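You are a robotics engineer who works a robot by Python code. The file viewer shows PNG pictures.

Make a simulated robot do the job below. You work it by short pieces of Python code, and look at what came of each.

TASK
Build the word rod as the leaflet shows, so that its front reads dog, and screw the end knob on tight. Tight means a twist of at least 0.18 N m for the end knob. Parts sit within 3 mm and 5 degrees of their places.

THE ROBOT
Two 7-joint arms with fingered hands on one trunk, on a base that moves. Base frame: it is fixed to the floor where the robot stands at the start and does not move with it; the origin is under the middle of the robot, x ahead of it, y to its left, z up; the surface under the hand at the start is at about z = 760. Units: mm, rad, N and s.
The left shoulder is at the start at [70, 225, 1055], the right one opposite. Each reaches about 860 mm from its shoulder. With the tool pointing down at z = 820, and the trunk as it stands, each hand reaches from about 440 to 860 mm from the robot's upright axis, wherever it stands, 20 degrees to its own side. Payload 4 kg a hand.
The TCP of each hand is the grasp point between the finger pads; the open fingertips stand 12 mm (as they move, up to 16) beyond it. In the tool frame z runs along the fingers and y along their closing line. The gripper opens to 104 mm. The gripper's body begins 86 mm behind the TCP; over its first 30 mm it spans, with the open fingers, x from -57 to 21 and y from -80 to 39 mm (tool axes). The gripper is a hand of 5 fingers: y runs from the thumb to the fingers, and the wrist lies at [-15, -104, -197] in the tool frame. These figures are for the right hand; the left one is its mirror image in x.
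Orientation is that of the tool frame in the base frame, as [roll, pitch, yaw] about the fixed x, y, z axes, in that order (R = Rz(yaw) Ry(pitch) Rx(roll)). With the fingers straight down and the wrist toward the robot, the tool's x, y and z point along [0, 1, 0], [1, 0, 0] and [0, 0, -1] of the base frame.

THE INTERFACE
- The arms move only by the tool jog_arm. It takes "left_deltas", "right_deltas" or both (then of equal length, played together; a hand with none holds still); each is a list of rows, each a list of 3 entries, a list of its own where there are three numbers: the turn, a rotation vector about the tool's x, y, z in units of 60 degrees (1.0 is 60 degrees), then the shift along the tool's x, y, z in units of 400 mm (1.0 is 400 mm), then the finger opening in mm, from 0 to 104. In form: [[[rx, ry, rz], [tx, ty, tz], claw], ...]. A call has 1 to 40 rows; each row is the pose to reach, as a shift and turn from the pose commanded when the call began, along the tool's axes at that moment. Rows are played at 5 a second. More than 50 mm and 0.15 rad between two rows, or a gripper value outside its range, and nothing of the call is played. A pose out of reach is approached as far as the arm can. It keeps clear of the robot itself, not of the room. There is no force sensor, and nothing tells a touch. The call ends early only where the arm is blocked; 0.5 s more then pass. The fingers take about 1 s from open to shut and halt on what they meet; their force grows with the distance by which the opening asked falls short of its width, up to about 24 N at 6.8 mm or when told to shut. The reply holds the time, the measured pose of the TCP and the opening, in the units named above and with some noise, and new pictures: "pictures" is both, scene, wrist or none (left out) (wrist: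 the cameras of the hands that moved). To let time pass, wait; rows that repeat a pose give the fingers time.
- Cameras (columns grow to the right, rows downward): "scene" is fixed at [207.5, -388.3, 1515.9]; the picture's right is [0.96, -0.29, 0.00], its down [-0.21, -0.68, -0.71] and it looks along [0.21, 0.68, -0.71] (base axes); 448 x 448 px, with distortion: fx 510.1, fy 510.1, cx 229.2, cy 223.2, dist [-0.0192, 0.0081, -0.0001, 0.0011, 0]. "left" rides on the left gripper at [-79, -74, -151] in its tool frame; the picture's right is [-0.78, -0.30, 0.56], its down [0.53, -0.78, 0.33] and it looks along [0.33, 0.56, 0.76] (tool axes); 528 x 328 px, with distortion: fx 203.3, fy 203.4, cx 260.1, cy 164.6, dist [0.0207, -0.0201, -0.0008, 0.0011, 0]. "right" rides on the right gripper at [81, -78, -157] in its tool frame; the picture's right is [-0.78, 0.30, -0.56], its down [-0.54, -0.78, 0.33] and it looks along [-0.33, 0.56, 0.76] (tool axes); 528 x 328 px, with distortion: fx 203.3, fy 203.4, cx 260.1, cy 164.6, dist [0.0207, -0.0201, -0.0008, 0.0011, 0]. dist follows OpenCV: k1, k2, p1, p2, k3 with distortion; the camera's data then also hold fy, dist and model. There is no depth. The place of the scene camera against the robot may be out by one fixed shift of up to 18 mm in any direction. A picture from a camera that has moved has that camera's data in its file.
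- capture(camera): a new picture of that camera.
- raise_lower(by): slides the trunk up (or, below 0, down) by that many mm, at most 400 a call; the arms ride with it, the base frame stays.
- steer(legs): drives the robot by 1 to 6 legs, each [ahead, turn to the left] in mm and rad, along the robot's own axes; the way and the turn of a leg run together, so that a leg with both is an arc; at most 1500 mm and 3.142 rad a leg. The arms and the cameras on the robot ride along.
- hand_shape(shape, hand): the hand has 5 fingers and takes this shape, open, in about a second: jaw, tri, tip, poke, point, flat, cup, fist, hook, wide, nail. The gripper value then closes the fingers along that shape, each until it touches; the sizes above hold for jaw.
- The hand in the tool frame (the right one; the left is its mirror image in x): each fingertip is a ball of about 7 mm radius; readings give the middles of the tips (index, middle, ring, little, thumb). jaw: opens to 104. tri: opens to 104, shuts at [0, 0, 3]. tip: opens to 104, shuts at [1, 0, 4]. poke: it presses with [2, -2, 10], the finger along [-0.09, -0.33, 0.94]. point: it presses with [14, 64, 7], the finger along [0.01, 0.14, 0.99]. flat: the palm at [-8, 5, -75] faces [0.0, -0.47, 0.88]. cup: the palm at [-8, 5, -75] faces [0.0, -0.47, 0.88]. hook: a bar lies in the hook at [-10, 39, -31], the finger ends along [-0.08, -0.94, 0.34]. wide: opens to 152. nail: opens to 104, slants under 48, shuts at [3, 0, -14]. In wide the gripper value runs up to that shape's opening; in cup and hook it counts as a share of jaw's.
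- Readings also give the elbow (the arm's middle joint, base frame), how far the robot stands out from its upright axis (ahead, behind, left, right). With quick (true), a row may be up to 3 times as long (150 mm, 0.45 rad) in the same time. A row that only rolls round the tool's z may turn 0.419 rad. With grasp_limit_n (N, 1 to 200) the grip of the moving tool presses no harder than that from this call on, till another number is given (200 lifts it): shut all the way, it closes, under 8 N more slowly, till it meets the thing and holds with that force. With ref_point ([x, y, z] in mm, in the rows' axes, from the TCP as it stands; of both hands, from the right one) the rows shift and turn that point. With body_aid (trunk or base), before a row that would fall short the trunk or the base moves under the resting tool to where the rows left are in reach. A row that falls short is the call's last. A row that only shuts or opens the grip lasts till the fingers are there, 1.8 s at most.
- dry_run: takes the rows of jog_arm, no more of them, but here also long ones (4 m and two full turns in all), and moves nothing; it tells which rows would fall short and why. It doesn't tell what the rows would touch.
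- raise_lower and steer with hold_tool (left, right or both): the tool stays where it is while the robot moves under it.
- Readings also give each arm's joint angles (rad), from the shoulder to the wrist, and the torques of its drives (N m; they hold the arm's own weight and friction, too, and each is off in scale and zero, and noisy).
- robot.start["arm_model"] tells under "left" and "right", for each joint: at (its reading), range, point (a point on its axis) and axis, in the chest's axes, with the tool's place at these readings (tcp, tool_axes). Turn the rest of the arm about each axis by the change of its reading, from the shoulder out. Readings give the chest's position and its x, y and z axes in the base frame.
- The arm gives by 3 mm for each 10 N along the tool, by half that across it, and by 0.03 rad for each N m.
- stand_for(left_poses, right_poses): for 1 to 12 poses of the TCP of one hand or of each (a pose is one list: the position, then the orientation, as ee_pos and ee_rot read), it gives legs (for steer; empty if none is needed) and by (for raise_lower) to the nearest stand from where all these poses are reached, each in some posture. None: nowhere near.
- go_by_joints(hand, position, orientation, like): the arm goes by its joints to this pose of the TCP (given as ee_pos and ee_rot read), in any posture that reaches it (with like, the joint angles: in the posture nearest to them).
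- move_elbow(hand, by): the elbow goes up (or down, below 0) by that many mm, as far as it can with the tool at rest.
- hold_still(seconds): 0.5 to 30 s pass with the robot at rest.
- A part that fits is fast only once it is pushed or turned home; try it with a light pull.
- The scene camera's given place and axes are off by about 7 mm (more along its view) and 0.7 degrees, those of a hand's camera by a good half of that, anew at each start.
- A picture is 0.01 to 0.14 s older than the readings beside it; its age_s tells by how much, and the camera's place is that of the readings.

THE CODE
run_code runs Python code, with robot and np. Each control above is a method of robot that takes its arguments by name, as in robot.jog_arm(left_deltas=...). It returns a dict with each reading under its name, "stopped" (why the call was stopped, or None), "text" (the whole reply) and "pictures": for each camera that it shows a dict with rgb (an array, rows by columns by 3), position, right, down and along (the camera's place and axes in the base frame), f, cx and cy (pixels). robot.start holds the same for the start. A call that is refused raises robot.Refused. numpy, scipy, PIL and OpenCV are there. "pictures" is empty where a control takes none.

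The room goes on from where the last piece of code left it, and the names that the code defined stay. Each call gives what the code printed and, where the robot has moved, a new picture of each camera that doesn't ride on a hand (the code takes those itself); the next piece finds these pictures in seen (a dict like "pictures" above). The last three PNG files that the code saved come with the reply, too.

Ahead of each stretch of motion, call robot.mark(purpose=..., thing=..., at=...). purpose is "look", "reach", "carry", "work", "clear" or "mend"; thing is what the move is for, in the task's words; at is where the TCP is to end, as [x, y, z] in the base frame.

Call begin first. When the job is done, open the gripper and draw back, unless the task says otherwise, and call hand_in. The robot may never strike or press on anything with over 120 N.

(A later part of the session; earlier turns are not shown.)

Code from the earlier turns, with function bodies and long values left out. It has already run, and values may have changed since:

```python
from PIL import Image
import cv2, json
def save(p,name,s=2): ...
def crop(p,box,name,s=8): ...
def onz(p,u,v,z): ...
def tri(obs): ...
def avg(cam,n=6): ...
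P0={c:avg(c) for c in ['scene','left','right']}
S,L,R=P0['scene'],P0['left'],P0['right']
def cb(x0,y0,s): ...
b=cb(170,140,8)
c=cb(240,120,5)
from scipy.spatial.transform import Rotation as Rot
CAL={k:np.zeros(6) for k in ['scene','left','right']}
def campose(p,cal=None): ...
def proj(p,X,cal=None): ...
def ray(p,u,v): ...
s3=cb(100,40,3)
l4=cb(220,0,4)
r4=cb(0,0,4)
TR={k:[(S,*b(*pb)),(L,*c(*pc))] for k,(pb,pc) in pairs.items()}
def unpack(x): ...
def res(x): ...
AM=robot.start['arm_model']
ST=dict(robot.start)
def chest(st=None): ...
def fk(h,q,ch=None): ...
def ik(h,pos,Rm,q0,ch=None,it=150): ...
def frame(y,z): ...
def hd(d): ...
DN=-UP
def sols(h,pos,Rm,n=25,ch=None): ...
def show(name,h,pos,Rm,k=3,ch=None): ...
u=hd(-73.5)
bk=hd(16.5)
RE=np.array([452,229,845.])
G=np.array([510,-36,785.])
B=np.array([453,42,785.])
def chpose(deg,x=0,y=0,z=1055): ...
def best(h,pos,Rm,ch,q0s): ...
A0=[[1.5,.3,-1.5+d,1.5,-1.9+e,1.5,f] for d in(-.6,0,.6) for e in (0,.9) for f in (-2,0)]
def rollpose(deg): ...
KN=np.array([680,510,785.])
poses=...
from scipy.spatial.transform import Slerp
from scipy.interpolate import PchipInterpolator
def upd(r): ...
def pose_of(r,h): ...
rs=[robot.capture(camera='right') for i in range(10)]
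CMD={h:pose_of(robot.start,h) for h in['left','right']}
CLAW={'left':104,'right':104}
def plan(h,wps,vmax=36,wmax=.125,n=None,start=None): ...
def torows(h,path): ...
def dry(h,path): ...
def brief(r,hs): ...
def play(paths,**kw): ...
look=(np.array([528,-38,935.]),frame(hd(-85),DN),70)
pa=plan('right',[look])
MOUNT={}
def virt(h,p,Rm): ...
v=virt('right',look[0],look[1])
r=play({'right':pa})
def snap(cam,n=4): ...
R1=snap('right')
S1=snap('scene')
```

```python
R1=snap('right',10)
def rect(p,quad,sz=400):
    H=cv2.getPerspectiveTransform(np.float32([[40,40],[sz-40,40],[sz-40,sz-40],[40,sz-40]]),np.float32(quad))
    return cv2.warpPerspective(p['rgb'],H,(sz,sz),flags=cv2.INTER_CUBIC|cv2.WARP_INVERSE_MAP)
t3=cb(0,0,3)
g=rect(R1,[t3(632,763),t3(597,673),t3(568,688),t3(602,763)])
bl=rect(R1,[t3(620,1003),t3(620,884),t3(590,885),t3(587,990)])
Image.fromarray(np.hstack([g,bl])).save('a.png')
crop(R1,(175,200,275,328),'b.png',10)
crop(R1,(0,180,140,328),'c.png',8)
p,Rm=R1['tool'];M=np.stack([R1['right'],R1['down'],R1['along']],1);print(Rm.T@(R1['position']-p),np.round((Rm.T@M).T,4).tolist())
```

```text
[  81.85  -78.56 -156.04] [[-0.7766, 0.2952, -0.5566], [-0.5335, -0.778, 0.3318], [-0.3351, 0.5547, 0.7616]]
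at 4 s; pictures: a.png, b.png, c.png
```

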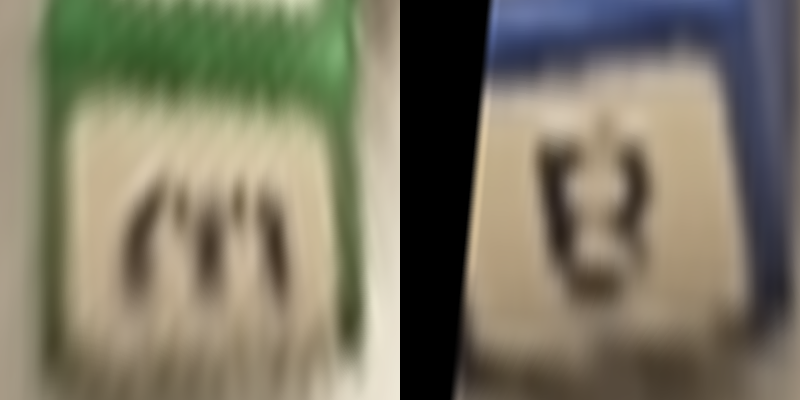

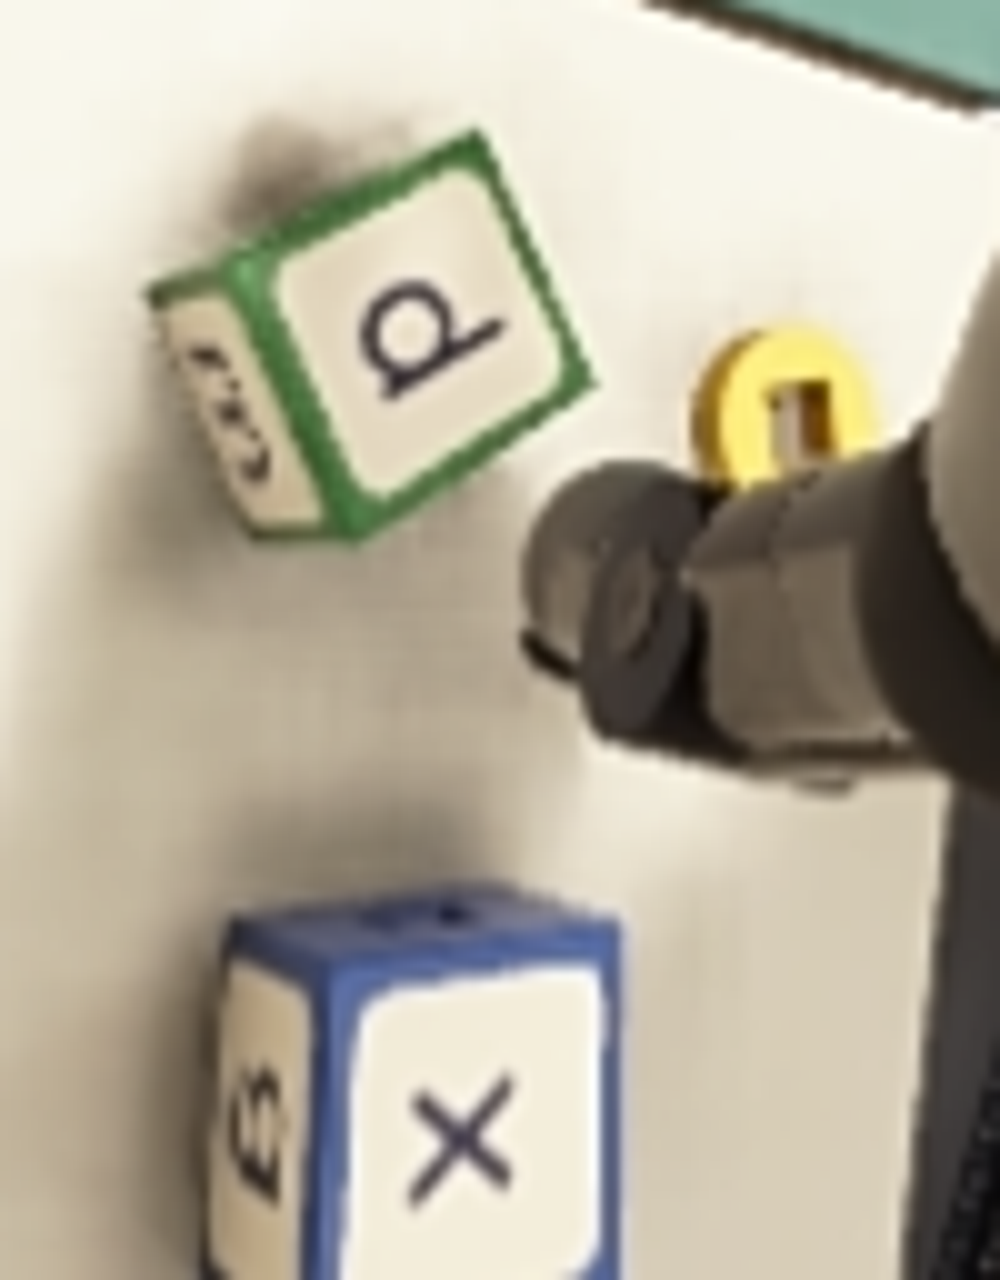

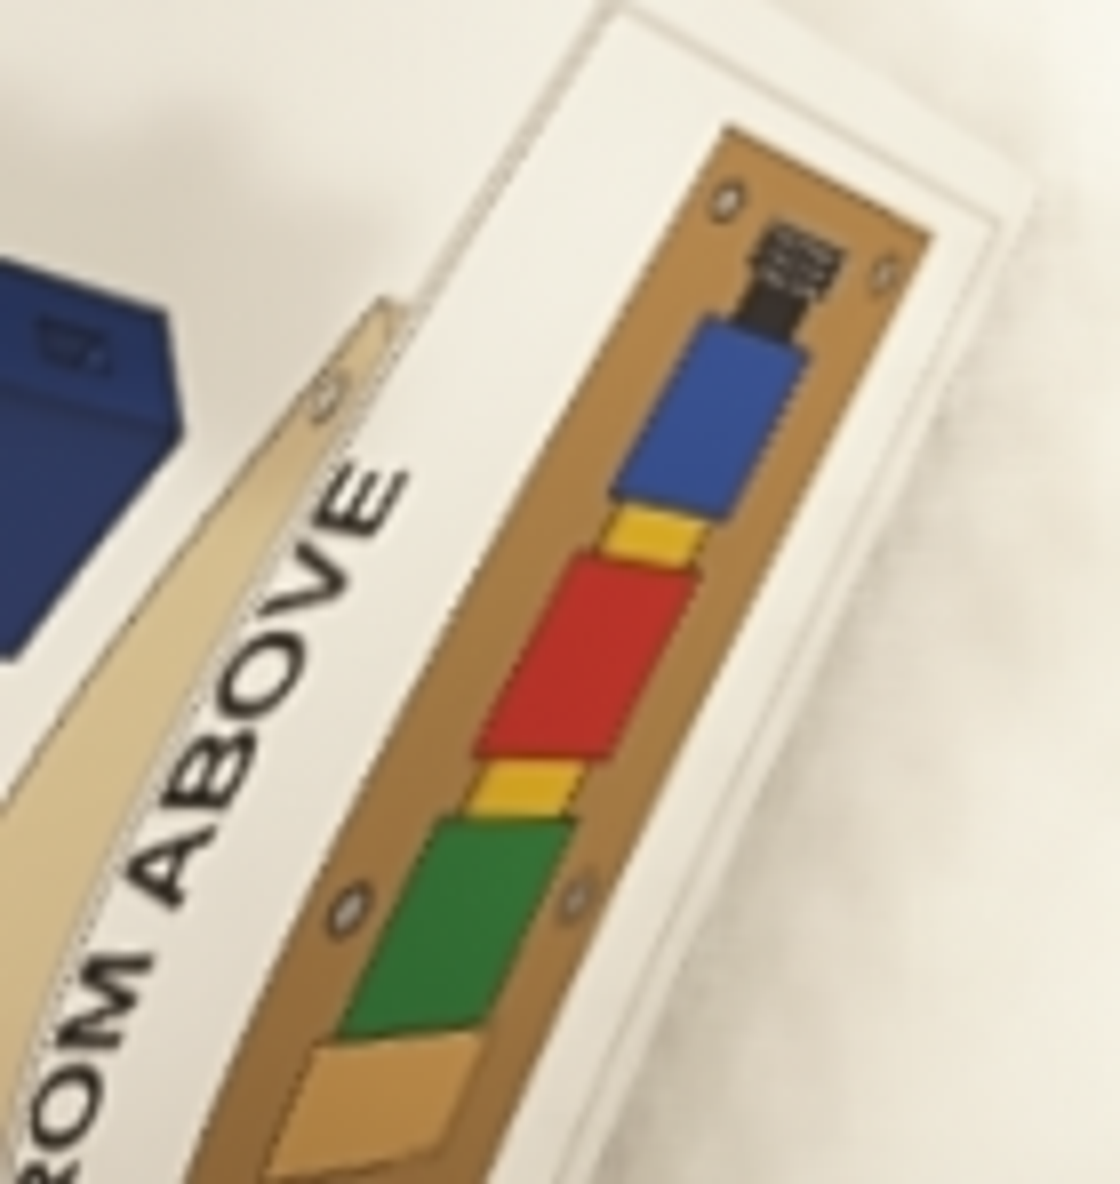

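```python
open('vis.py','w').write('''
import numpy as np, cv2
from scipy.spatial.transform import Rotation as Rot
from scipy.ndimage import map_coordinates
from scipy.optimize import least_squares
from PIL import Image
def rv(v): return cv2.Rodrigues(np.asarray(v,float))[0]
def Rz(a): return rv([0,0,a])
E=np.eye(3)
class Geo:
    def __init__(s): s.X=[];s.T=[];s.r=[];s.n1=[];s.n2=[];s.kind=[];s.tag=[]
    def line(s,p0,p1,n,n1,n2=None,r=0.,kind=0,tag=''):
        # kind 0: flat mark on face n1; 1: rounded silhouette between n1,n2; 2: cylinder side (n1 sign); 3: sharp edge seen if either face is
        p0=np.asarray(p0,float);p1=np.asarray(p1,float);f=((np.arange(n)+.5)/n)[:,None];t=(p1-p0)/np.linalg.norm(p1-p0)
        s.add(p0+f*(p1-p0),np.tile(t,(n,1)),r,np.tile(n1,(n,1)),np.tile(n1 if n2 is None else n2,(n,1)),kind,tag)
    def add(s,X,T,r,n1,n2,kind,tag):
        n=len(X);s.X.append(X);s.T.append(T);s.r.append(np.full(n,r));s.n1.append(n1);s.n2.append(n2);s.kind.append(np.full(n,kind));s.tag+=[tag]*n
    def circ(s,c,ax,R,n,sg,kind,tag,r=0.):
        a=E[ax];e1=E[(ax+1)%3];e2=E[(ax+2)%3];th=(np.arange(n)*2*np.pi/n)[:,None];rad=np.cos(th)*e1+np.sin(th)*e2
        s.add(np.asarray(c,float)+R*rad,np.cross(a,rad),r,np.tile(sg*a,(n,1)),rad,kind,tag)
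    def cyl(s,p0,p1,R,n,tag):
        for sg in(1,-1): s.line(p0,p1,n,np.array([sg,0,0.]),None,R,2,tag)
    def box(s,lo,hi,r,ns,tag,m=2.,skip=()):
        lo=np.asarray(lo,float);hi=np.asarray(hi,float)
        for a in range(3):
            b,c=(a+1)%3,(a+2)%3
            if ns[a]==0: continue
            for sb in(-1,1):
                for sc in(-1,1):
                    if (b,sb) in skip or (c,sc) in skip: continue
                    p=np.zeros(3);p[b]=(hi[b]-r) if sb>0 else (lo[b]+r);p[c]=(hi[c]-r) if sc>0 else (lo[c]+r)
                    p0=p.copy();p1=p.copy();p0[a]=lo[a]+m;p1[a]=hi[a]-m
                    s.line(p0,p1,ns[a],sb*E[b],sc*E[c],r,1,tag)
    def square(s,c,ax,sg,h,m,n,tag,h2=None):
        b,cc=(ax+1)%3,(ax+2)%3;c=np.asarray(c,float);h2=h if h2 is None else h2
        for (i,j,hi,hj) in((b,cc,h,h2),(cc,b,h2,h)):
            for si in(-1,1): s.line(c+si*hi*E[i]-(hj-m)*E[j],c+si*hi*E[i]+(hj-m)*E[j],n,sg*E[ax],None,0,0,tag)
    def done(s):
        for k in('X','T','r','n1','n2','kind'): setattr(s,k,np.concatenate(getattr(s,k)))
        s.tag=np.array(s.tag);return s
def camp(p,V):
    c=V['cal_'+p['cam']];M=p['M'];o=p['position']+M@c[3:];M=M@rv(c[:3]*1e-3)
    k='pp_'+p['id']
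    if k in V: o=o+V[k][3:];M=rv(V[k][:3]*1e-3)@M
    return o,M
def pix(p,Xc):
    x=Xc[:,0]/Xc[:,2];y=Xc[:,1]/Xc[:,2];k1,k2,p1,p2,k3=p['dist'];r2=x*x+y*y;g=1+k1*r2+k2*r2*r2
    return np.stack([p['f']*(x*g+2*p1*x*y+p2*(r2+2*x*x))+p['cx'],p['fy']*(y*g+p1*(r2+2*y*y)+2*p2*x*y)+p['cy']],1)
def pj(p,X,V):
    o,M=camp(p,V);return pix(p,(np.atleast_2d(X)-o)@M)
def pts(g,oc,idx=slice(None)):
    X=g.X[idx];T=g.T[idx];v=oc-X;n=np.cross(T,v);n/=np.linalg.norm(n,axis=1)[:,None]+1e-12
    k=g.kind[idx];sg=np.where(k==2,g.n1[idx][:,0],np.sign(np.sum(n*(g.n1[idx]+g.n2[idx]),1)))
    return X+(sg*g.r[idx])[:,None]*n
def visible(g,oc,mn=.22):
    v=oc-g.X;v/=np.linalg.norm(v,axis=1)[:,None];a=np.sum(v*g.n1,1);b=np.sum(v*g.n2,1)
    hi=np.maximum(a,b);lo=np.minimum(a,b)
    return np.where(g.kind==0,a>mn,np.where(g.kind==1,(hi>.12)&(lo<-.02),np.where(g.kind==2,True,hi>.12)))
def search(p,uv,nn,rg,thr):
    s=np.arange(-rg-1.5,rg+1.5001,.1);tt=np.stack([-nn[:,1],nn[:,0]],1);pr=0
    for w in(-.8,0,.8):
        q=uv[:,None,:]+s[None,:,None]*nn[:,None,:]+w*tt[:,None,:]
        pr=pr+np.stack([map_coordinates(p['sp'][c],[q[...,1],q[...,0]],order=3,prefilter=False,mode='nearest') for c in range(3)],-1)/3
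    g=np.linalg.norm(pr[:,10:]-pr[:,:-10],axis=2);sg=s[5:-5];off=np.full(len(uv),np.nan);con=np.zeros(len(uv))
    for i in range(len(uv)):
        gi=g[i];pk=np.where((gi[1:-1]>gi[:-2])&(gi[1:-1]>=gi[2:])&(np.abs(sg[1:-1])<=rg)&(gi[1:-1]>thr))[0]+1
        if len(pk)==0: continue
        j=pk[np.argmax(gi[pk]*np.exp(-(sg[pk]/rg)**2))]
        d=.5*(gi[j-1]-gi[j+1])/(gi[j-1]-2*gi[j]+gi[j+1]-1e-12);off[i]=sg[j]+.1*d
        a=pr[i,max(j+5-12,0)].mean();b=pr[i,min(j+5+12,len(s)-1)].mean();con[i]=(b-a)/(a+b+1e-6)
    return off,con
''')
import vis,importlib
from vis import *
from scipy.ndimage import spline_filter
PICS={}
def reg(p,id):
    p['id']=id;M=np.stack([p['right'],p['down'],p['along']],1);U,_,Vt=np.linalg.svd(M);p['M']=U@Vt
    p['sp']=[spline_filter(p['rgb'][...,c].astype(float),3) for c in range(3)];PICS[id]=p;return p
for p,i in[(S,'S0'),(L,'L0'),(R,'R0'),(R1,'R1'),(S1,'S1')]: reg(p,i)
V={};PRI={}
def par(n,v,sig=None,mu=None):
    V[n]=np.array(v,float)
    if sig is not None: PRI[n]=(np.array(v if mu is None else mu,float),np.broadcast_to(np.array(sig,float),V[n].shape))
par('cal_scene',np.r_[CAL['scene'][:3]*1e3,CAL['scene'][3:]],[9,9,9,11,11,14],np.zeros(6))
for k in['left','right']: par('cal_'+k,np.r_[CAL[k][:3]*1e3,CAL[k][3:]],[5,5,5,3,3,6],np.zeros(6))
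for k in['scene','left','right']: par('bias_'+k,[0],.3)
par('tz',[760],5)
par('cube',[20,16.5,5.5,1.,20,16.5],[1,1,1,.5,1.5,1.5])
def g_cube(V):
    a,l,h,r,ax,lx=V['cube'];g=Geo();g.box([-ax,-a,-a],[ax,a,a],r,[8,8,8],'sil',3)
    for s in(-1,1):
        g.square([0,s*a,0],1,s,l,4,7,'label',lx);g.square([0,0,s*a],2,s,lx,4,7,'label',l);g.square([s*ax,0,0],0,s,h,1.5,3,'hole')
    return g.done()
par('spacer',[15,10,5.5,.3],[2,2,1,.3])
def g_spacer(V):
    R_,t,h,r=V['spacer'];g=Geo()
    for s in(-1,1):
        g.circ([0,0,s*(t/2-r)],2,R_-r,36,s,1,'rim',r);g.square([0,0,s*t/2],2,s,h,1.5,4,'hole')
    g.cyl([0,0,-t/2+1.5],[0,0,t/2-1.5],R_,2,'side')
    return g.done()
par('rod',[5,.5,140,3,12],[1,.3,8,1,3]);par('post',[20,23,27,1.5],[3,3,5,.7]);par('plate',[-178,52,44,-73,1.5,12],[8,8,3,5,.7,3]);par('screw',[-121,27,33,4],[8,8,3,1])
def g_stand(V):
    w,r,Lr,sr,sl=V['rod'];pt,pw,ph,pr=V['post'];x0,x1,bw,bz,br,bt=V['plate'];s0,s1,sw,srr=V['screw'];g=Geo()
    g.box([-Lr,-w,-w],[0,w,w],r,[40,0,0],'rod',3)
    g.box([-Lr,-w,-w],[0,w,w],r,[0,2,2],'rodend',1,skip=[(0,-1)])
    g.cyl([3,0,0],[sl-1.5,0,0],sr,4,'stud');g.circ([sl,0,0],0,sr,10,1,1,'studend')
    g.box([-Lr-pt,-pw,bz],[-Lr,pw,ph],pr,[4,10,16],'post',3,skip=[(2,-1)])
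    g.box([x0,-bw,bz-bt],[x1,bw,bz],br,[40,18,0],'plate',4)
    for s in(s0,s1):
        for y in(-sw,sw): g.circ([s,y,bz+.3],2,srr,8,1,0,'screw')
    return g.done()
GEO={'cube':g_cube,'spacer':g_spacer,'stand':g_stand};GEOP={'cube':['cube'],'spacer':['spacer'],'stand':['rod','post','plate','screw']}
OBJ={}
def flat(n,kind,x,y,deg):
    par(n,[x,y,deg],[20,20,10])
    OBJ[n]=(kind,(lambda V,p:(np.array([V[n][0],V[n][1],V['tz'][0]+(V['cube'][0] if kind=='cube' else V['spacer'][1]/2)]),Rz(np.radians(V[n][2])))),[n,'tz'])
flat('green','cube',508.7,-35.8,-33);flat('blue','cube',451.6,43,-63);flat('red','cube',525,441,5);flat('spA','spacer',365.3,172.4,8);flat('spB','spacer',429.7,-63.6,-48)
par('stand',[451.5,230.5,846,-73.5],[20,20,20,5])
OBJ['stand']=('stand',lambda V,p:(V['stand'][:3],Rz(np.radians(V['stand'][3]))),['stand'])
def overlay(pid,objs,box,name,s=8,meas=True,tags=None):
    p=PICS[pid];im=np.array(Image.fromarray(p['rgb']).crop(box).resize(((box[2]-box[0])*s,(box[3]-box[1])*s),Image.BICUBIC))
    f=lambda q:(int(round((q[0]-box[0]+.5)*s)),int(round((q[1]-box[1]+.5)*s)))
    for n in objs:
        g=GEO[OBJ[n][0]](V);t,Rm=OBJ[n][1](V,p);o,M=camp(p,V);oc=Rm.T@(o-t);vi=visible(g,oc,.05)
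        if tags: vi&=np.isin(g.tag,tags)
        for q in pj(p,pts(g,oc)[vi]@Rm.T+t,V): cv2.circle(im,f(q),2,(255,0,255),-1)
        if meas and (pid,n) in OBS:
            for q in OBS[pid,n]['m']: cv2.circle(im,f(q),1,(0,255,255),-1)
    if name: Image.fromarray(im).save(name)
    return im
OBS={}
overlay('S0',['stand','red','spA'],(170,140,300,300),'a.png',7);overlay('L0',['stand','red','spA'],(280,130,528,290),'b.png',5)
def mosaic(ims,name):
    H=max(i.shape[0] for i in ims);Image.fromarray(np.hstack([np.pad(i,((0,H-i.shape[0]),(0,4),(0,0))) for i in ims])).save(name)
mosaic([overlay('R1',['green','blue','spB'],(175,200,275,328),None,6),overlay('S0',['green','blue','spB'],(255,290,375,410),None,6)],'c.png')
```

```text
at 4 s; pictures: a.png, b.png, c.png
```

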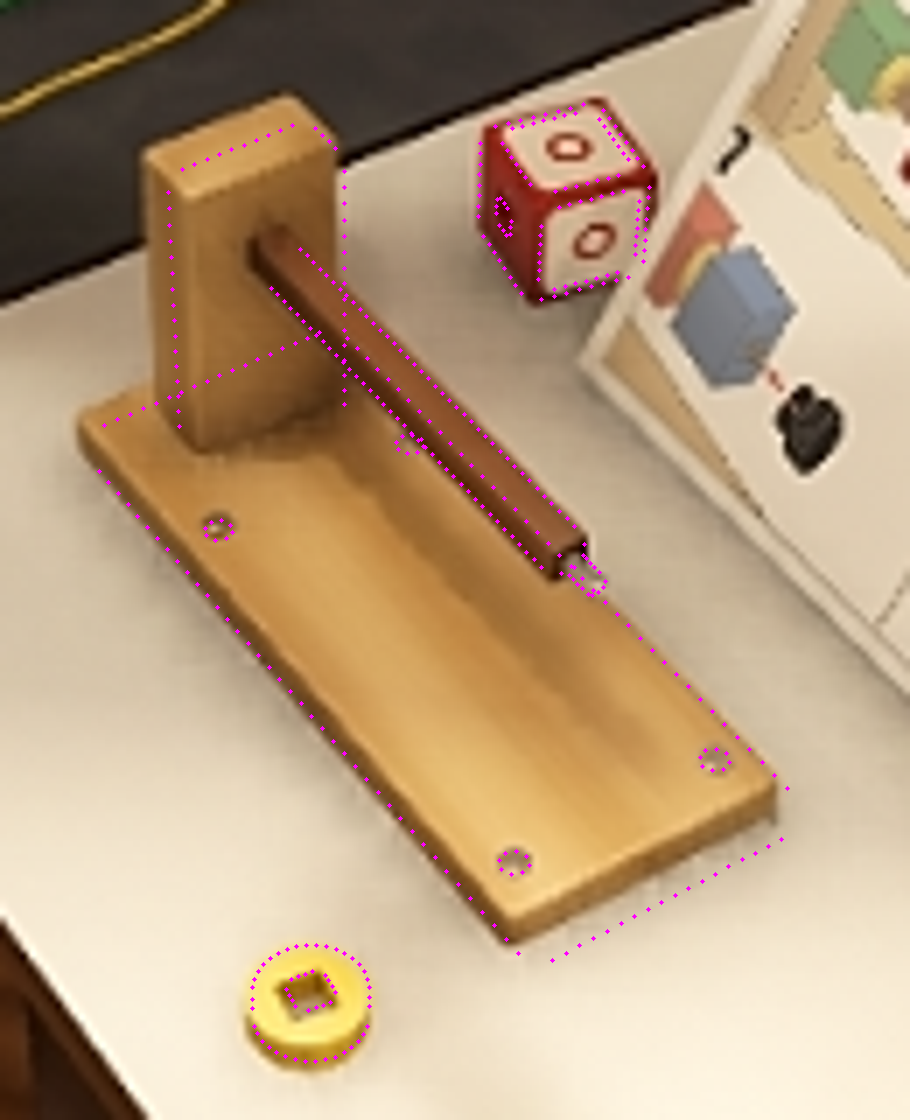

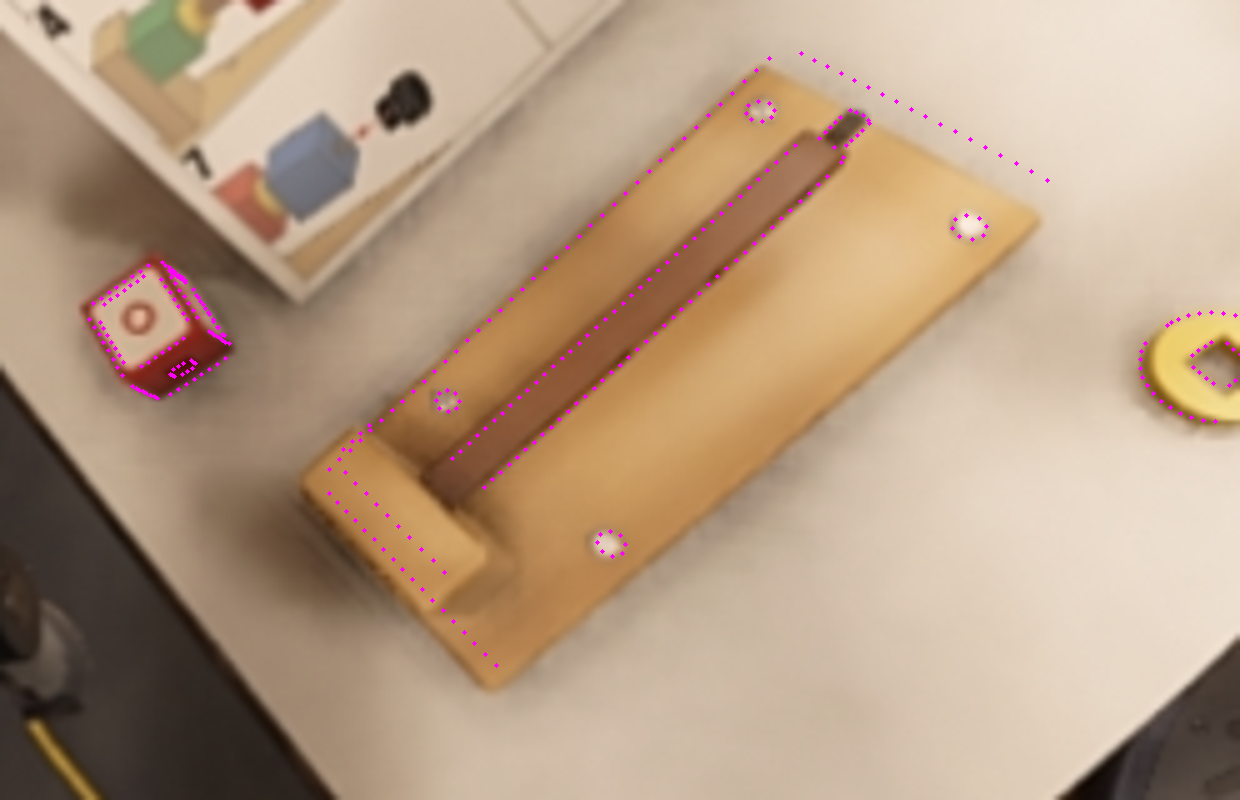

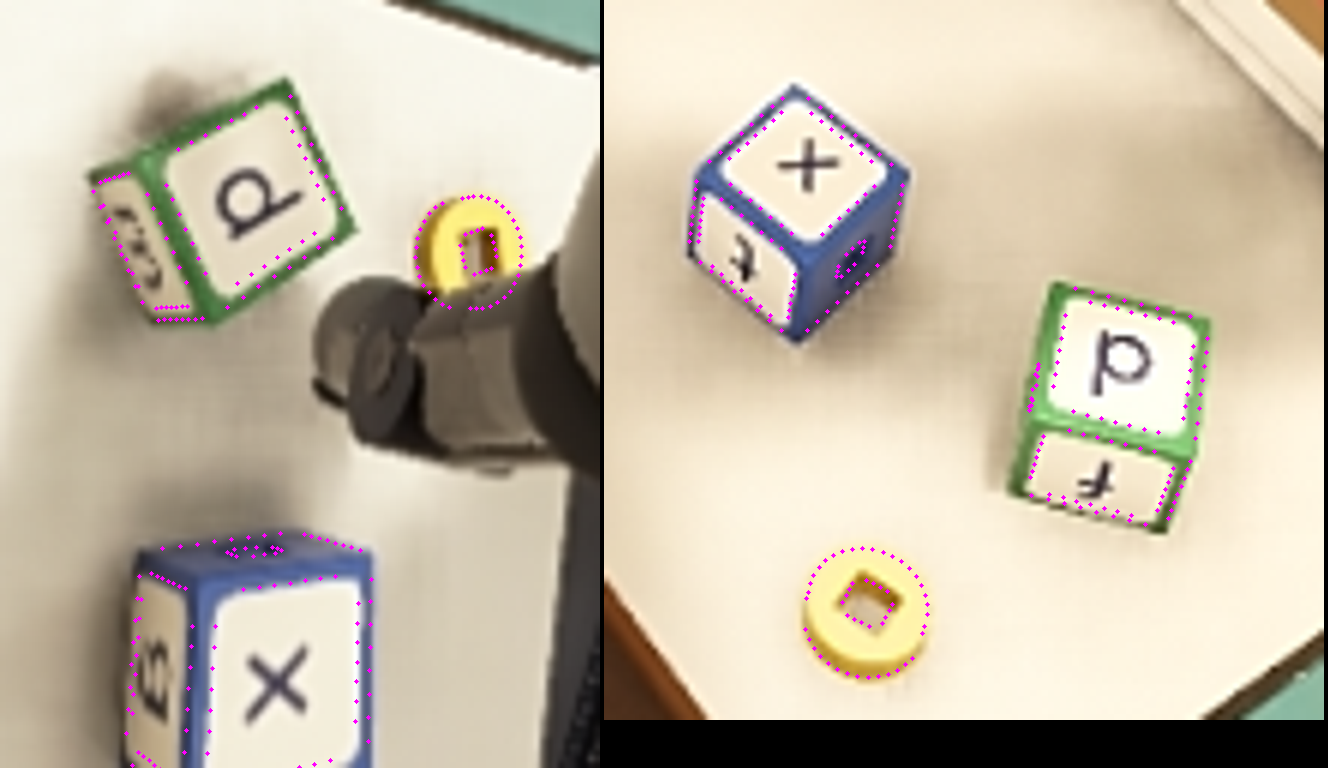

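```python
from scipy.sparse import lil_matrix
MASK={}
def inpoly(poly,uv): return np.array([cv2.pointPolygonTest(np.float32(poly),(float(a),float(b)),False)>=0 for a,b in uv])
def boxhit(o,X,lo,hi):
    d=X-o;t0=(lo-o)/d;t1=(hi-o)/d;a=np.minimum(t0,t1).max(1);b_=np.maximum(t0,t1).min(1)
    return (a<b_)&(a>0)&(a<1-2/np.linalg.norm(d,axis=1))
def measure(pid,n,rg=2.,thr=8,tags=None):
    p=PICS[pid];kind=OBJ[n][0];g=GEO[kind](V);t,Rm=OBJ[n][1](V,p);o,M=camp(p,V);oc=Rm.T@(o-t)
    vi=visible(g,oc);Xo=pts(g,oc);X=Xo@Rm.T+t
    if tags: vi&=np.isin(g.tag,tags)
    if kind=='stand':
        w,r,Lr,sr,sl=V['rod'];pt,pw,ph,pr=V['post'];bz=V['plate'][3]
        vi&=~(boxhit(oc,Xo,np.array([-Lr-pt-2,-pw-2,bz]),np.array([-Lr+2,pw+2,ph+2]))&(g.tag!='post'))
        vi&=~(boxhit(oc,Xo,np.array([-Lr,-w-3,-w-3]),np.array([sl+2,w+3,w+3]))&np.isin(g.tag,['post','plate','screw']))
        vi&=~(boxhit(oc,Xo,np.array([-Lr,-w,-w]),np.array([0,w,w]))&np.isin(g.tag,['stud','studend']))
    uv=pj(p,X,V);t2=pj(p,X+.3*g.T@Rm.T,V)-uv;t2/=np.linalg.norm(t2,axis=1)[:,None]+1e-12;nn=np.stack([t2[:,1],-t2[:,0]],1)
    H,W=p['rgb'].shape[:2];vi&=(uv[:,0]>3)&(uv[:,0]<W-4)&(uv[:,1]>3)&(uv[:,1]<H-4)&(((X-o)@M[:,2])>20)
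    for poly in MASK.get(pid,[])+MASK.get((pid,n),[]): vi&=~inpoly(poly,uv)
    idx=np.where(vi)[0]
    if len(idx)==0: OBS.pop((pid,n),None);return
    off,con=search(p,uv[idx],nn[idx],rg,thr);ok=~np.isnan(off);idx=idx[ok]
    sig=np.where(np.isin(g.tag[idx],['label','rod','hole','rim']),.3,.5)
    OBS[pid,n]=dict(idx=idx,m=uv[idx]+off[ok,None]*nn[idx],n=nn[idx],con=con[ok],sig=sig)
_gc={}
def geo(kind,V):
    key=(kind,)+tuple(np.concatenate([V[k] for k in GEOP[kind]]).tolist())
    if key not in _gc:
        if len(_gc)>400:_gc.clear()
        _gc[key]=GEO[kind](V)
    return _gc[key]
def r_edge(pid,n,V):
    p=PICS[pid];ob=OBS[pid,n];g=geo(OBJ[n][0],V);t,Rm=OBJ[n][1](V,p);o,M=camp(p,V)
    uv=pix(p,(pts(g,Rm.T@(o-t),ob['idx'])@Rm.T+t-o)@M)
    return (np.sum((uv-ob['m'])*ob['n'],1)+V['bias_'+p['cam']][0]*ob['con'])/ob['sig']
TRK={}
def track(n,obs,sig=.5):
    TRK[n]=(obs,sig);sync();par('pt_'+n,tri([(PICS[i],u_,v_) for i,u_,v_ in obs])[0])
def sync():
    for k in CAL: CAL[k]=np.r_[V['cal_'+k][:3]*1e-3,V['cal_'+k][3:]]
EXTRA={}
def blocks():
    Bk=[]
    for (pid,n) in OBS: Bk.append(((lambda V,pid=pid,n=n:r_edge(pid,n,V)),['cal_'+PICS[pid]['cam'],'bias_'+PICS[pid]['cam'],'pp_'+pid]+OBJ[n][2]+GEOP[OBJ[n][0]],True))
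    for n,(obs,sig) in TRK.items():
        for i,u_,v_ in obs: Bk.append(((lambda V,i=i,u_=u_,v_=v_,n=n,sig=sig:(pj(PICS[i],V['pt_'+n],V)[0]-[u_,v_])/sig),['cal_'+PICS[i]['cam'],'pp_'+i,'pt_'+n],True))
    for n,(mu,sg) in PRI.items(): Bk.append(((lambda V,n=n,mu=mu,sg=sg:(V[n]-mu)/sg),[n],False))
    for n,(f,dep) in EXTRA.items(): Bk.append((f,dep,False))
    return Bk
COV={}
def solve(free=None,it=5):
    fr=[k for k in V if free is None or k in free];of={};N=0
    for k in fr: of[k]=N;N+=len(V[k])
    Bk=[b_ for b_ in blocks() if any(k in of for k in b_[1])]
    for _ in range(it):
        H=np.eye(N)*1e-6;gr=np.zeros(N)
        for f,dep,rob in Bk:
            r0=f(V);cols=[];J=[]
            if len(r0)==0: continue
            for k in dict.fromkeys(dep):
                if k in of:
                    for j in range(len(V[k])):
                        V[k][j]+=1e-3;J.append((f(V)-r0)/1e-3);V[k][j]-=1e-3;cols.append(of[k]+j)
            J=np.array(J).T;w=1/(1+(r0/1.5)**2) if rob else np.ones(len(r0))
            H[np.ix_(cols,cols)]+=J.T@(J*w[:,None]);gr[cols]+=J.T@(w*r0)
        d=-np.linalg.solve(H,gr)
        for k in fr: V[k]=V[k]+d[of[k]:of[k]+len(V[k])]
    C=np.linalg.inv(H)
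    for k in fr: COV[k]=np.sqrt(np.diag(C))[of[k]:of[k]+len(V[k])]
    sync()
def rep(keys=None,stats=True):
    for k in keys or [k for k in V if not k.startswith('pt_')]: print(k,V[k],'+-',COV.get(k))
    if stats: print({f'{a}/{b_}':(len(OBS[a,b_]['idx']),round(float(np.median(np.abs(r_edge(a,b_,V)*OBS[a,b_]['sig']))),2)) for a,b_ in OBS})
par('cube',[21,17.5,6.2,1.,21,17.5],[1,1,1,.5,1.5,1.5]);par('spacer',[15,12,6.2,.3],[2,2,1,.3]);V['tz'][0]=759
par('rod',[5.8,.5,149,3,12],[1,.3,8,1,3]);par('post',[21,24,27,1.5],[3,3,5,.7]);par('plate',[-186,41,44,-73,1.5,12],[8,8,3,5,.7,3])
V['red'][:2]=[524,441.5];V['spA'][:2]=[364.8,172.6];V['spB'][2]=-50
for n in ['leaf TL','leaf BL','leaf BR','n2','n5','n6','red1x','above TL','above BL','sp5']: track(n,[(p['id'],u_,v_) for p,u_,v_ in TR[n]],.6)
r8=cb(0,180,8)
TRK['leaf BR'][0].append(('R1',*r8(1040,178)));
for n,(q0,q1) in {'t_p':((900,950),(603,404)),'t_d':((917,829),(464,329)),'t_ho':((1037,856),(523,211))}.items(): track(n,[('R0',*r4(*q0)),('R1',*t3(*q1))],.8)
MASK['R1']=[[t3(*q) for q in[(675,730),(800,715),(830,660),(1000,660),(1000,860),(680,830)]]]
MASK['S0','red']=[[b(*q) for q in[(790,150),(670,350),(790,350)]]]
VIEWS={'S0':['stand','red','spA','green','blue','spB'],'L0':['stand','red','spA'],'R0':['green','blue','spB'],'R1':['green','blue','spB']}
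def remeasure(rg,only=None):
    for pid,ns in VIEWS.items():
        for n in ns:
            if only is None or pid in only: measure(pid,n,rg)
for rg in(3,2,1.5,1.2): remeasure(rg);solve(it=3)
rep()
overlay('S0',['stand','red','spA'],(170,140,300,300),'a.png',7);overlay('L0',['stand','red','spA'],(280,130,528,290),'b.png',5)
mosaic([overlay('R1',['green','blue','spB'],(175,200,275,328),None,6),overlay('S0',['green','blue','spB'],(255,290,375,410),None,6)],'c.png')
```

```text
cal_scene [-11.16   8.87  -3.54   1.87   1.35  22.91] +- [1.3  2.81 2.46 2.27 2.12 2.58]
cal_left [  0.54   1.97  -2.83  -4.17   5.87 -12.34] +- [2.74 2.16 2.84 1.8  1.66 2.23]
cal_right [-3.08 -5.26  2.59  2.22 -0.83 12.79] +- [2.37 2.2  2.74 1.53 1.12 1.96]
bias_scene [0.05] +- [0.07]
bias_left [0.07] +- [0.12]
bias_right [0.03] +- [0.11]
tz [757.3] +- [2.62]
cube [21.06 17.28  6.75  2.01 21.14 17.3 ] +- [0.09 0.09 0.21 0.25 0.1  0.07]
spacer [16.3  10.6   6.69  0.72] +- [0.1  0.29 0.08 0.25]
rod [  6.02   0.85 150.61   2.56  11.51] +- [0.06 0.26 1.07 0.18 0.53]
post [23.15 24.93 27.89  1.02] +- [0.94 0.29 0.55 0.66]
plate [-189.27   41.95   45.24  -73.33    1.52   14.38] +- [0.8  0.54 0.26 0.5  0.62 0.77]
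screw [-123.31   26.9    33.09    3.5 ] +- [0.66 0.51 0.21 0.13]
green [506.5  -36.35 -32.87] +- [0.39 0.31 0.28]
blue [449.97  43.49 -62.3 ] +- [0.56 0.49 0.26]
red [524.93 444.61   5.48] +- [1.5  1.51 0.41]
spA [361.17 173.16   7.15] +- [0.97 0.96 2.03]
spB [428.04 -63.73 -55.43] +- [0.59 0.5  1.65]
stand [449.65 231.54 845.21 -73.94] +- [0.95 1.02 2.55 0.18]
{'S0/stand': (233, 0.09), 'S0/red': (97, 0.12), 'S0/spA': (53, 0.11), 'S0/green': (88, 0.12), 'S0/blue': (116, 0.09), 'S0/spB': (53, 0.13), 'L0/stand': (208, 0.1), 'L0/red': (88, 0.1), 'L0/spA': (27, 0.11), 'R0/green': (44, 0.16), 'R0/blue': (44, 0.12), 'R0/spB': (48, 0.17), 'R1/green': (87, 0.12), 'R1/blue': (71, 0.17), 'R1/spB': (19, 0.17)}
at 4 s; pictures: a.png, b.png, c.png
```

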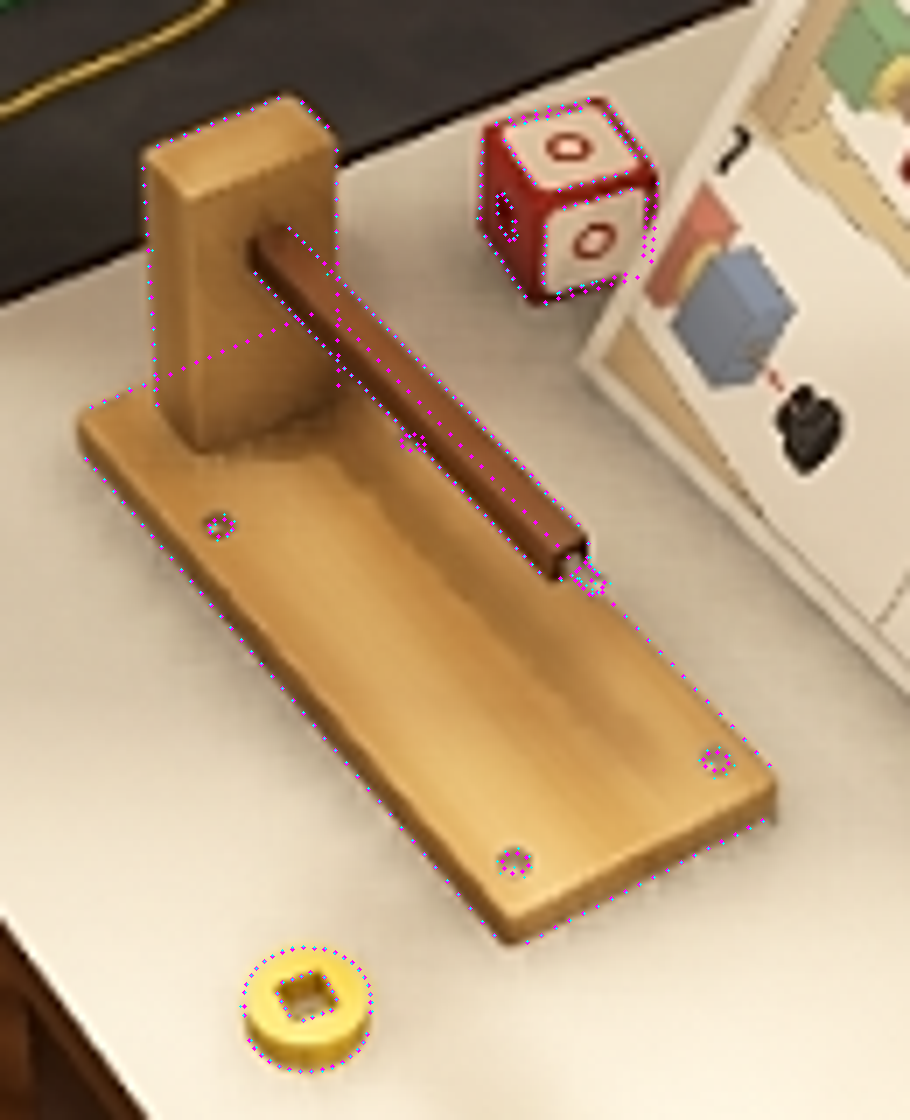

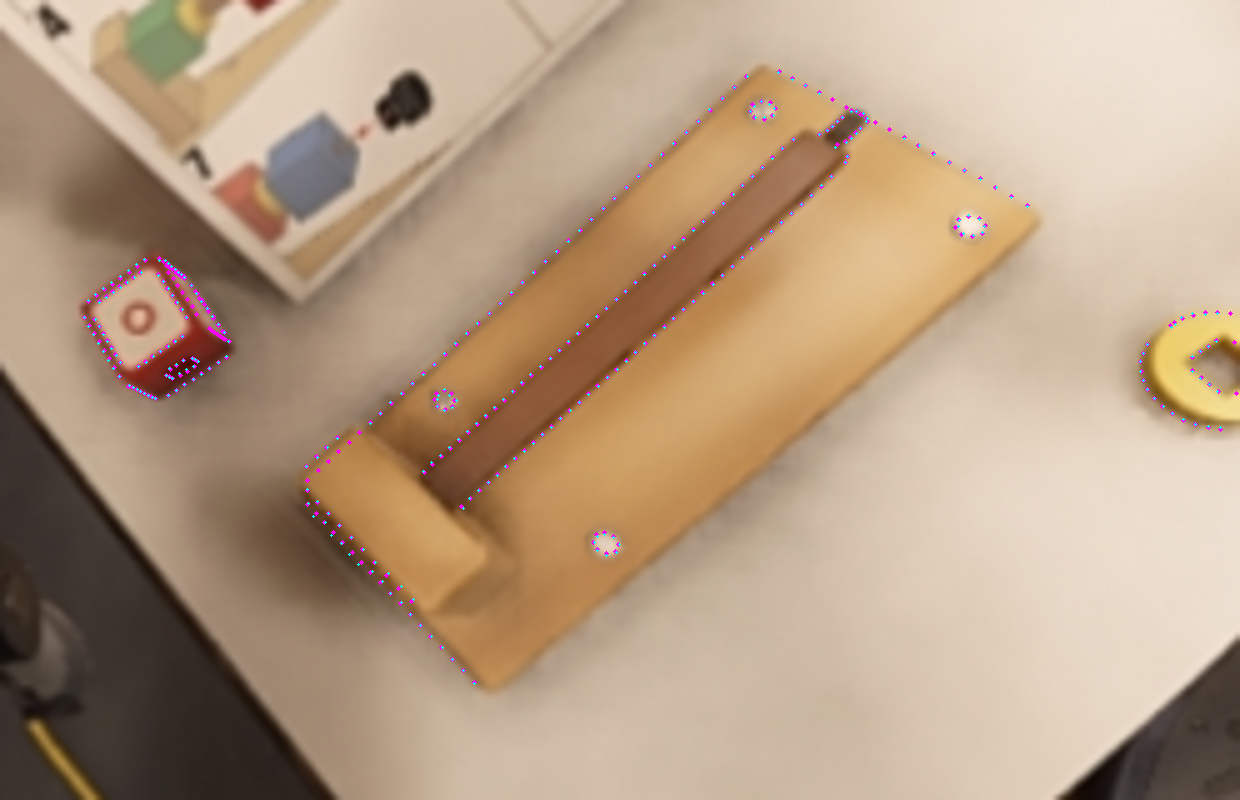

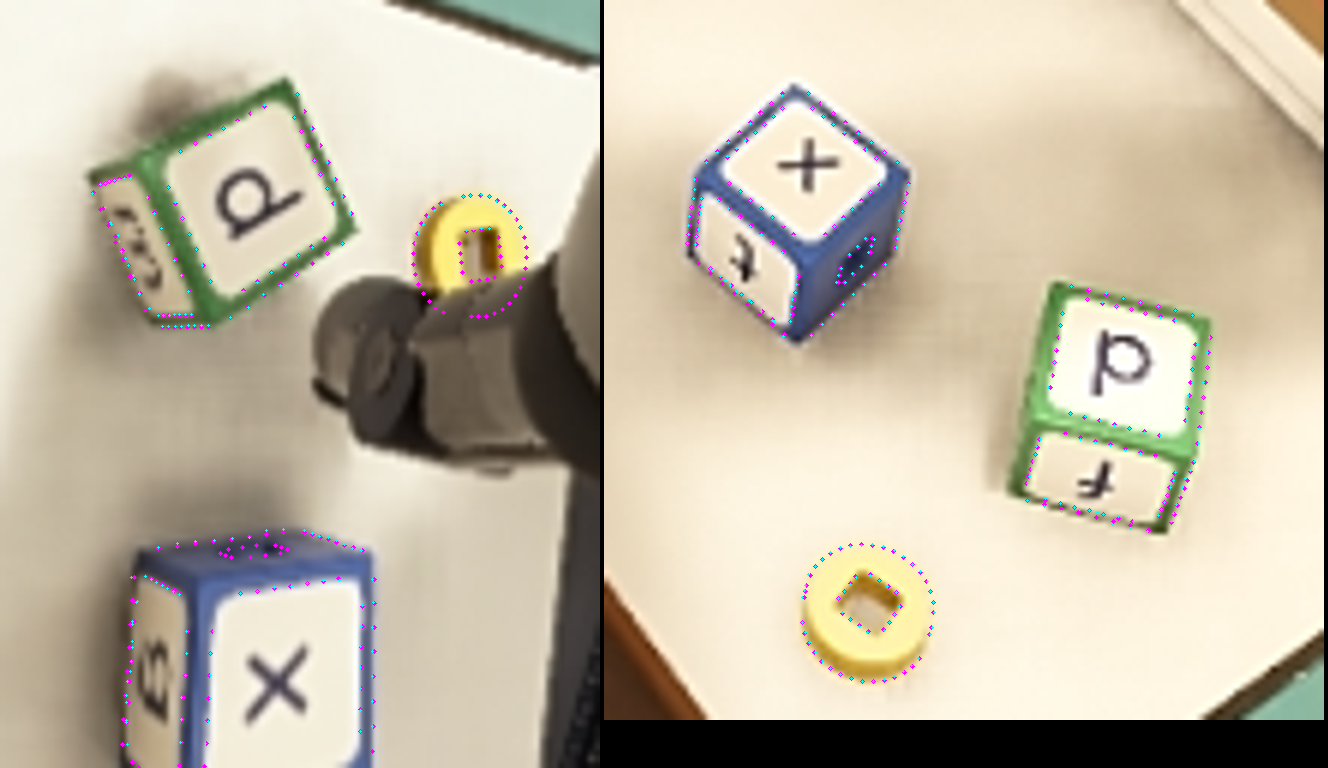

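```python
def Ry(d): return Rot.from_euler('y',d,degrees=True).as_matrix()
def Rx(d): return Rot.from_euler('x',d,degrees=True).as_matrix()
def RZ(d): return Rot.from_euler('z',d,degrees=True).as_matrix()
def rodframe():
    a_=V['stand'][3];return V['stand'][:3].copy(),hd(a_),hd(a_+90)
RE,u,bk=rodframe()
Gc=np.r_[V['green'][:2],V['tz'][0]+21]
Rg=frame(hd(V['green'][2]+90),DN)@Ry(-18);print(Rg.T)
gp=Gc-Rg[:,2]*5
pre=gp-Rg[:,2]*65
Rins=frame(DN,bk)@Ry(-18);print(Rins.T)
q=np.array(ST['right_joint angles'])
def trackik(h,path,q,ch=None,pr=3):
    for i,(p,Rm,c_) in enumerate(path):
        q,e,pts_=ik(h,p,Rm,q,ch)
        if i%pr==0 or i==len(path)-1: print(i,np.round(q,2),'%.3f'%e,pts_[3].round(),pts_[5].round())
    return q
pa=plan('right',[(pre,Rg,68)]);dry('right',pa);q1=trackik('right',pa,q)
pb=plan('right',[(pre,Rg,68),(gp,Rg,68),(gp+[0,0,90],Rg,68),(RE+50*u,Rins,68)],vmax=60,wmax=.2);print(len(pb));dry('right',pb)
for ch in[chpose(0),chpose(20)]:
    show('pick','right',gp,Rg,5,ch);show('ins0','right',RE+45*u,Rins,5,ch);show('ins1','right',RE-129*u,Rins,5,ch)
```

```text
[[-0.8   0.52 -0.31]
 [ 0.54  0.84  0.  ]
 [ 0.26 -0.17 -0.95]]
[[ 0.56 -0.83  0.  ]
 [ 0.    0.   -1.  ]
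 [ 0.83  0.56  0.  ]]
every row is in reach
right fingertips at the last pose, as now bent (base frame): [[505.0, 14.0, 839.0], [519.0, 5.0, 845.0], [490.0, -34.0, 906.0], [496.0, -39.0, 916.0], [466.0, -61.0, 843.0]]
0 [ 2.06 -0.   -2.02  1.35 -1.29  1.86 -0.53] 0.000 [ 365. -204. 1204.] [ 500.   65. 1131.]
3 [ 2.09  0.02 -2.02  1.53 -1.44  1.76 -0.72] 0.000 [ 362. -214. 1210.] [ 463.   63. 1113.]
6 [ 2.11  0.07 -2.03  1.71 -1.61  1.64 -0.92] 0.000 [ 358. -229. 1216.] [ 426.   49. 1095.]
9 [ 2.12  0.13 -2.06  1.87 -1.79  1.49 -1.12] 0.000 [ 356. -249. 1220.] [ 397.   24. 1079.]
12 [ 2.13  0.21 -2.09  2.01 -1.97  1.31 -1.34] 0.000 [ 352. -275. 1219.] [ 379.   -7. 1065.]
15 [ 2.12  0.3  -2.14  2.09 -2.13  1.1  -1.59] 0.000 [ 348. -304. 1214.] [ 374.  -40. 1053.]
18 [ 2.12  0.38 -2.2   2.12 -2.21  0.84 -1.9 ] 0.000 [ 342. -330. 1209.] [ 381.  -71. 1043.]
21 [ 2.14  0.4  -2.26  2.11 -2.2   0.64 -2.14] 0.000 [ 338. -338. 1211.] [ 392.  -87. 1037.]
31
every row is in reach
right fingertips at the last pose, as now bent (base frame): [[471.0, 179.0, 804.0], [461.0, 193.0, 804.0], [403.0, 173.0, 853.0], [391.0, 179.0, 854.0], [465.0, 185.0, 889.0]]
pick right 10
   m0.48 [1.01, 0.57, -1.19, 2.03, 0.7, -1.27, 0.23] elb [ 318. -387.  908.] wr [409. -98. 975.]
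   m0.48 [1.34, 0.62, -1.57, 2.03, 0.78, -1.08, 0.47] elb [ 342. -401.  990.] wr [409. -98. 975.]
   m0.37 [1.39, 0.62, -1.63, 2.03, -2.36, 1.04, -2.64] elb [ 345. -401. 1004.] wr [409. -98. 975.]
   m0.23 [0.35, -0.17, -0.31, 2.03, 0.13, -1.73, -0.71] elb [ 198. -163.  757.] wr [409. -98. 975.]
   m0.15 [1.08, 0.59, -1.27, 2.03, -2.42, 1.23, -2.85] elb [ 324. -392.  926.] wr [409. -98. 975.]
ins0 right 8
   m0.39 [1.36, -0.01, -1.75, 1.92, 0.38, -1.36, -1.62] elb [ 391. -202.  982.] wr [290.  90. 950.]
   m0.32 [0.64, -0.08, -1.21, 1.92, -0.02, -1.5, -2.38] elb [ 272. -180.  797.] wr [290.  90. 950.]
   m0.23 [0.44, -0.18, -1.06, 1.92, -0.16, -1.48, -2.61] elb [ 215. -150.  768.] wr [290.  90. 950.]
   m0.08 [2.04, -0.32, -2.23, 1.92, -2.54, 0.97, 2.27] elb [ 350. -105. 1183.] wr [290.  90. 950.]
   m0.05 [0.17, -0.35, -0.89, 1.92, 2.81, 1.4, 0.2] elb [133. -96. 757.] wr [290.  90. 950.]
ins1 right 0
pick right 15
   m0.19 [0.2, 0.21, -0.08, 2.32, 0.32, -1.77, -0.45] elb [ 245. -223.  743.] wr [409. -98. 975.]
   m0.19 [0.75, 1.04, -0.95, 2.32, 0.66, -1.28, 0.41] elb [ 362. -401.  930.] wr [409. -98. 975.]
   m0.19 [1.37, 1.12, -1.66, 2.32, 0.67, -1.08, 0.68] elb [ 390. -404. 1022.] wr [409. -98. 975.]
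   m0.19 [0.76, 1.04, -0.96, 2.32, -2.48, 1.28, -2.73] elb [ 362. -402.  931.] wr [409. -98. 975.]
   m0.19 [1.26, 1.12, -1.53, 2.32, -2.46, 1.11, -2.51] elb [ 386. -406. 1006.] wr [409. -98. 975.]
ins0 right 6
   m0.33 [0.42, 0.11, -0.93, 2.18, -0.2, -1.64, -2.45] elb [ 287. -155.  759.] wr [290.  90. 950.]
   m0.33 [0.68, 0.25, -1.15, 2.18, -0.03, -1.68, -2.14] elb [ 361. -176.  807.] wr [290.  90. 950.]
   m0.23 [2.03, -0.03, -2.34, 2.18, -2.56, 1.2, 2.41] elb [ 418.  -62. 1188.] wr [290.  90. 950.]
   m0.14 [0.06, -0.26, -0.65, 2.18, 2.69, 1.46, 0.18] elb [142. -85. 741.] wr [290.  90. 950.]
   m0.05 [-0.01, -0.35, -0.6, 2.18, 2.65, 1.41, 0.07] elb [111. -66. 749.] wr [290.  90. 950.]
ins1 right 7
   m0.22 [1.1, -0.18, -1.52, 1.63, 0.18, -1.62, -1.73] elb [385. -16. 910.] wr [242. 258. 950.]
   m0.06 [0.52, -0.34, -1.07, 1.63, -0.39, -1.56, -2.34] elb [250. -12. 796.] wr [242. 258. 950.]
   m0.04 [0.49, -0.36, -1.04, 1.63, 2.71, 1.54, 0.77] elb [239. -11. 793.] wr [242. 258. 950.]
   m0.03 [0.47, -0.37, -1.03, 1.63, -0.44, -1.53, -2.39] elb [234. -10. 792.] wr [242. 258. 950.]
   m0.03 [0.47, -0.37, -1.03, 1.63, 2.7, 1.53, 0.75] elb [234. -10. 792.] wr [242. 258. 950.]
at 4 s; pictures: scene
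```

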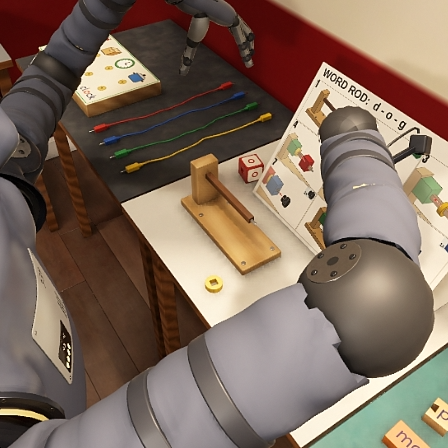

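```python
robot.mark(purpose='reach',thing='green letter cube',at=gp.round().tolist())
r=play({'right':pa})
R2=reg(snap('right',6),'R2');S2=reg(snap('scene'),'S2')
overlay('R2',['green','blue','spB','stand'],(0,0,528,328),'a.png',3)
```

```text
t 8.9 stopped None
right [489.6 -23.8 845.6] err [1.27 0.81 0.73] deg [ 0.06 -0.17 -0.12] w 68.2 q [2.103, 0.428, -2.21, 2.108, -2.18, 0.688, -2.196] elb [343.0, -348.7, 1200.1]
at 9 s; pictures: scene, a.png
```

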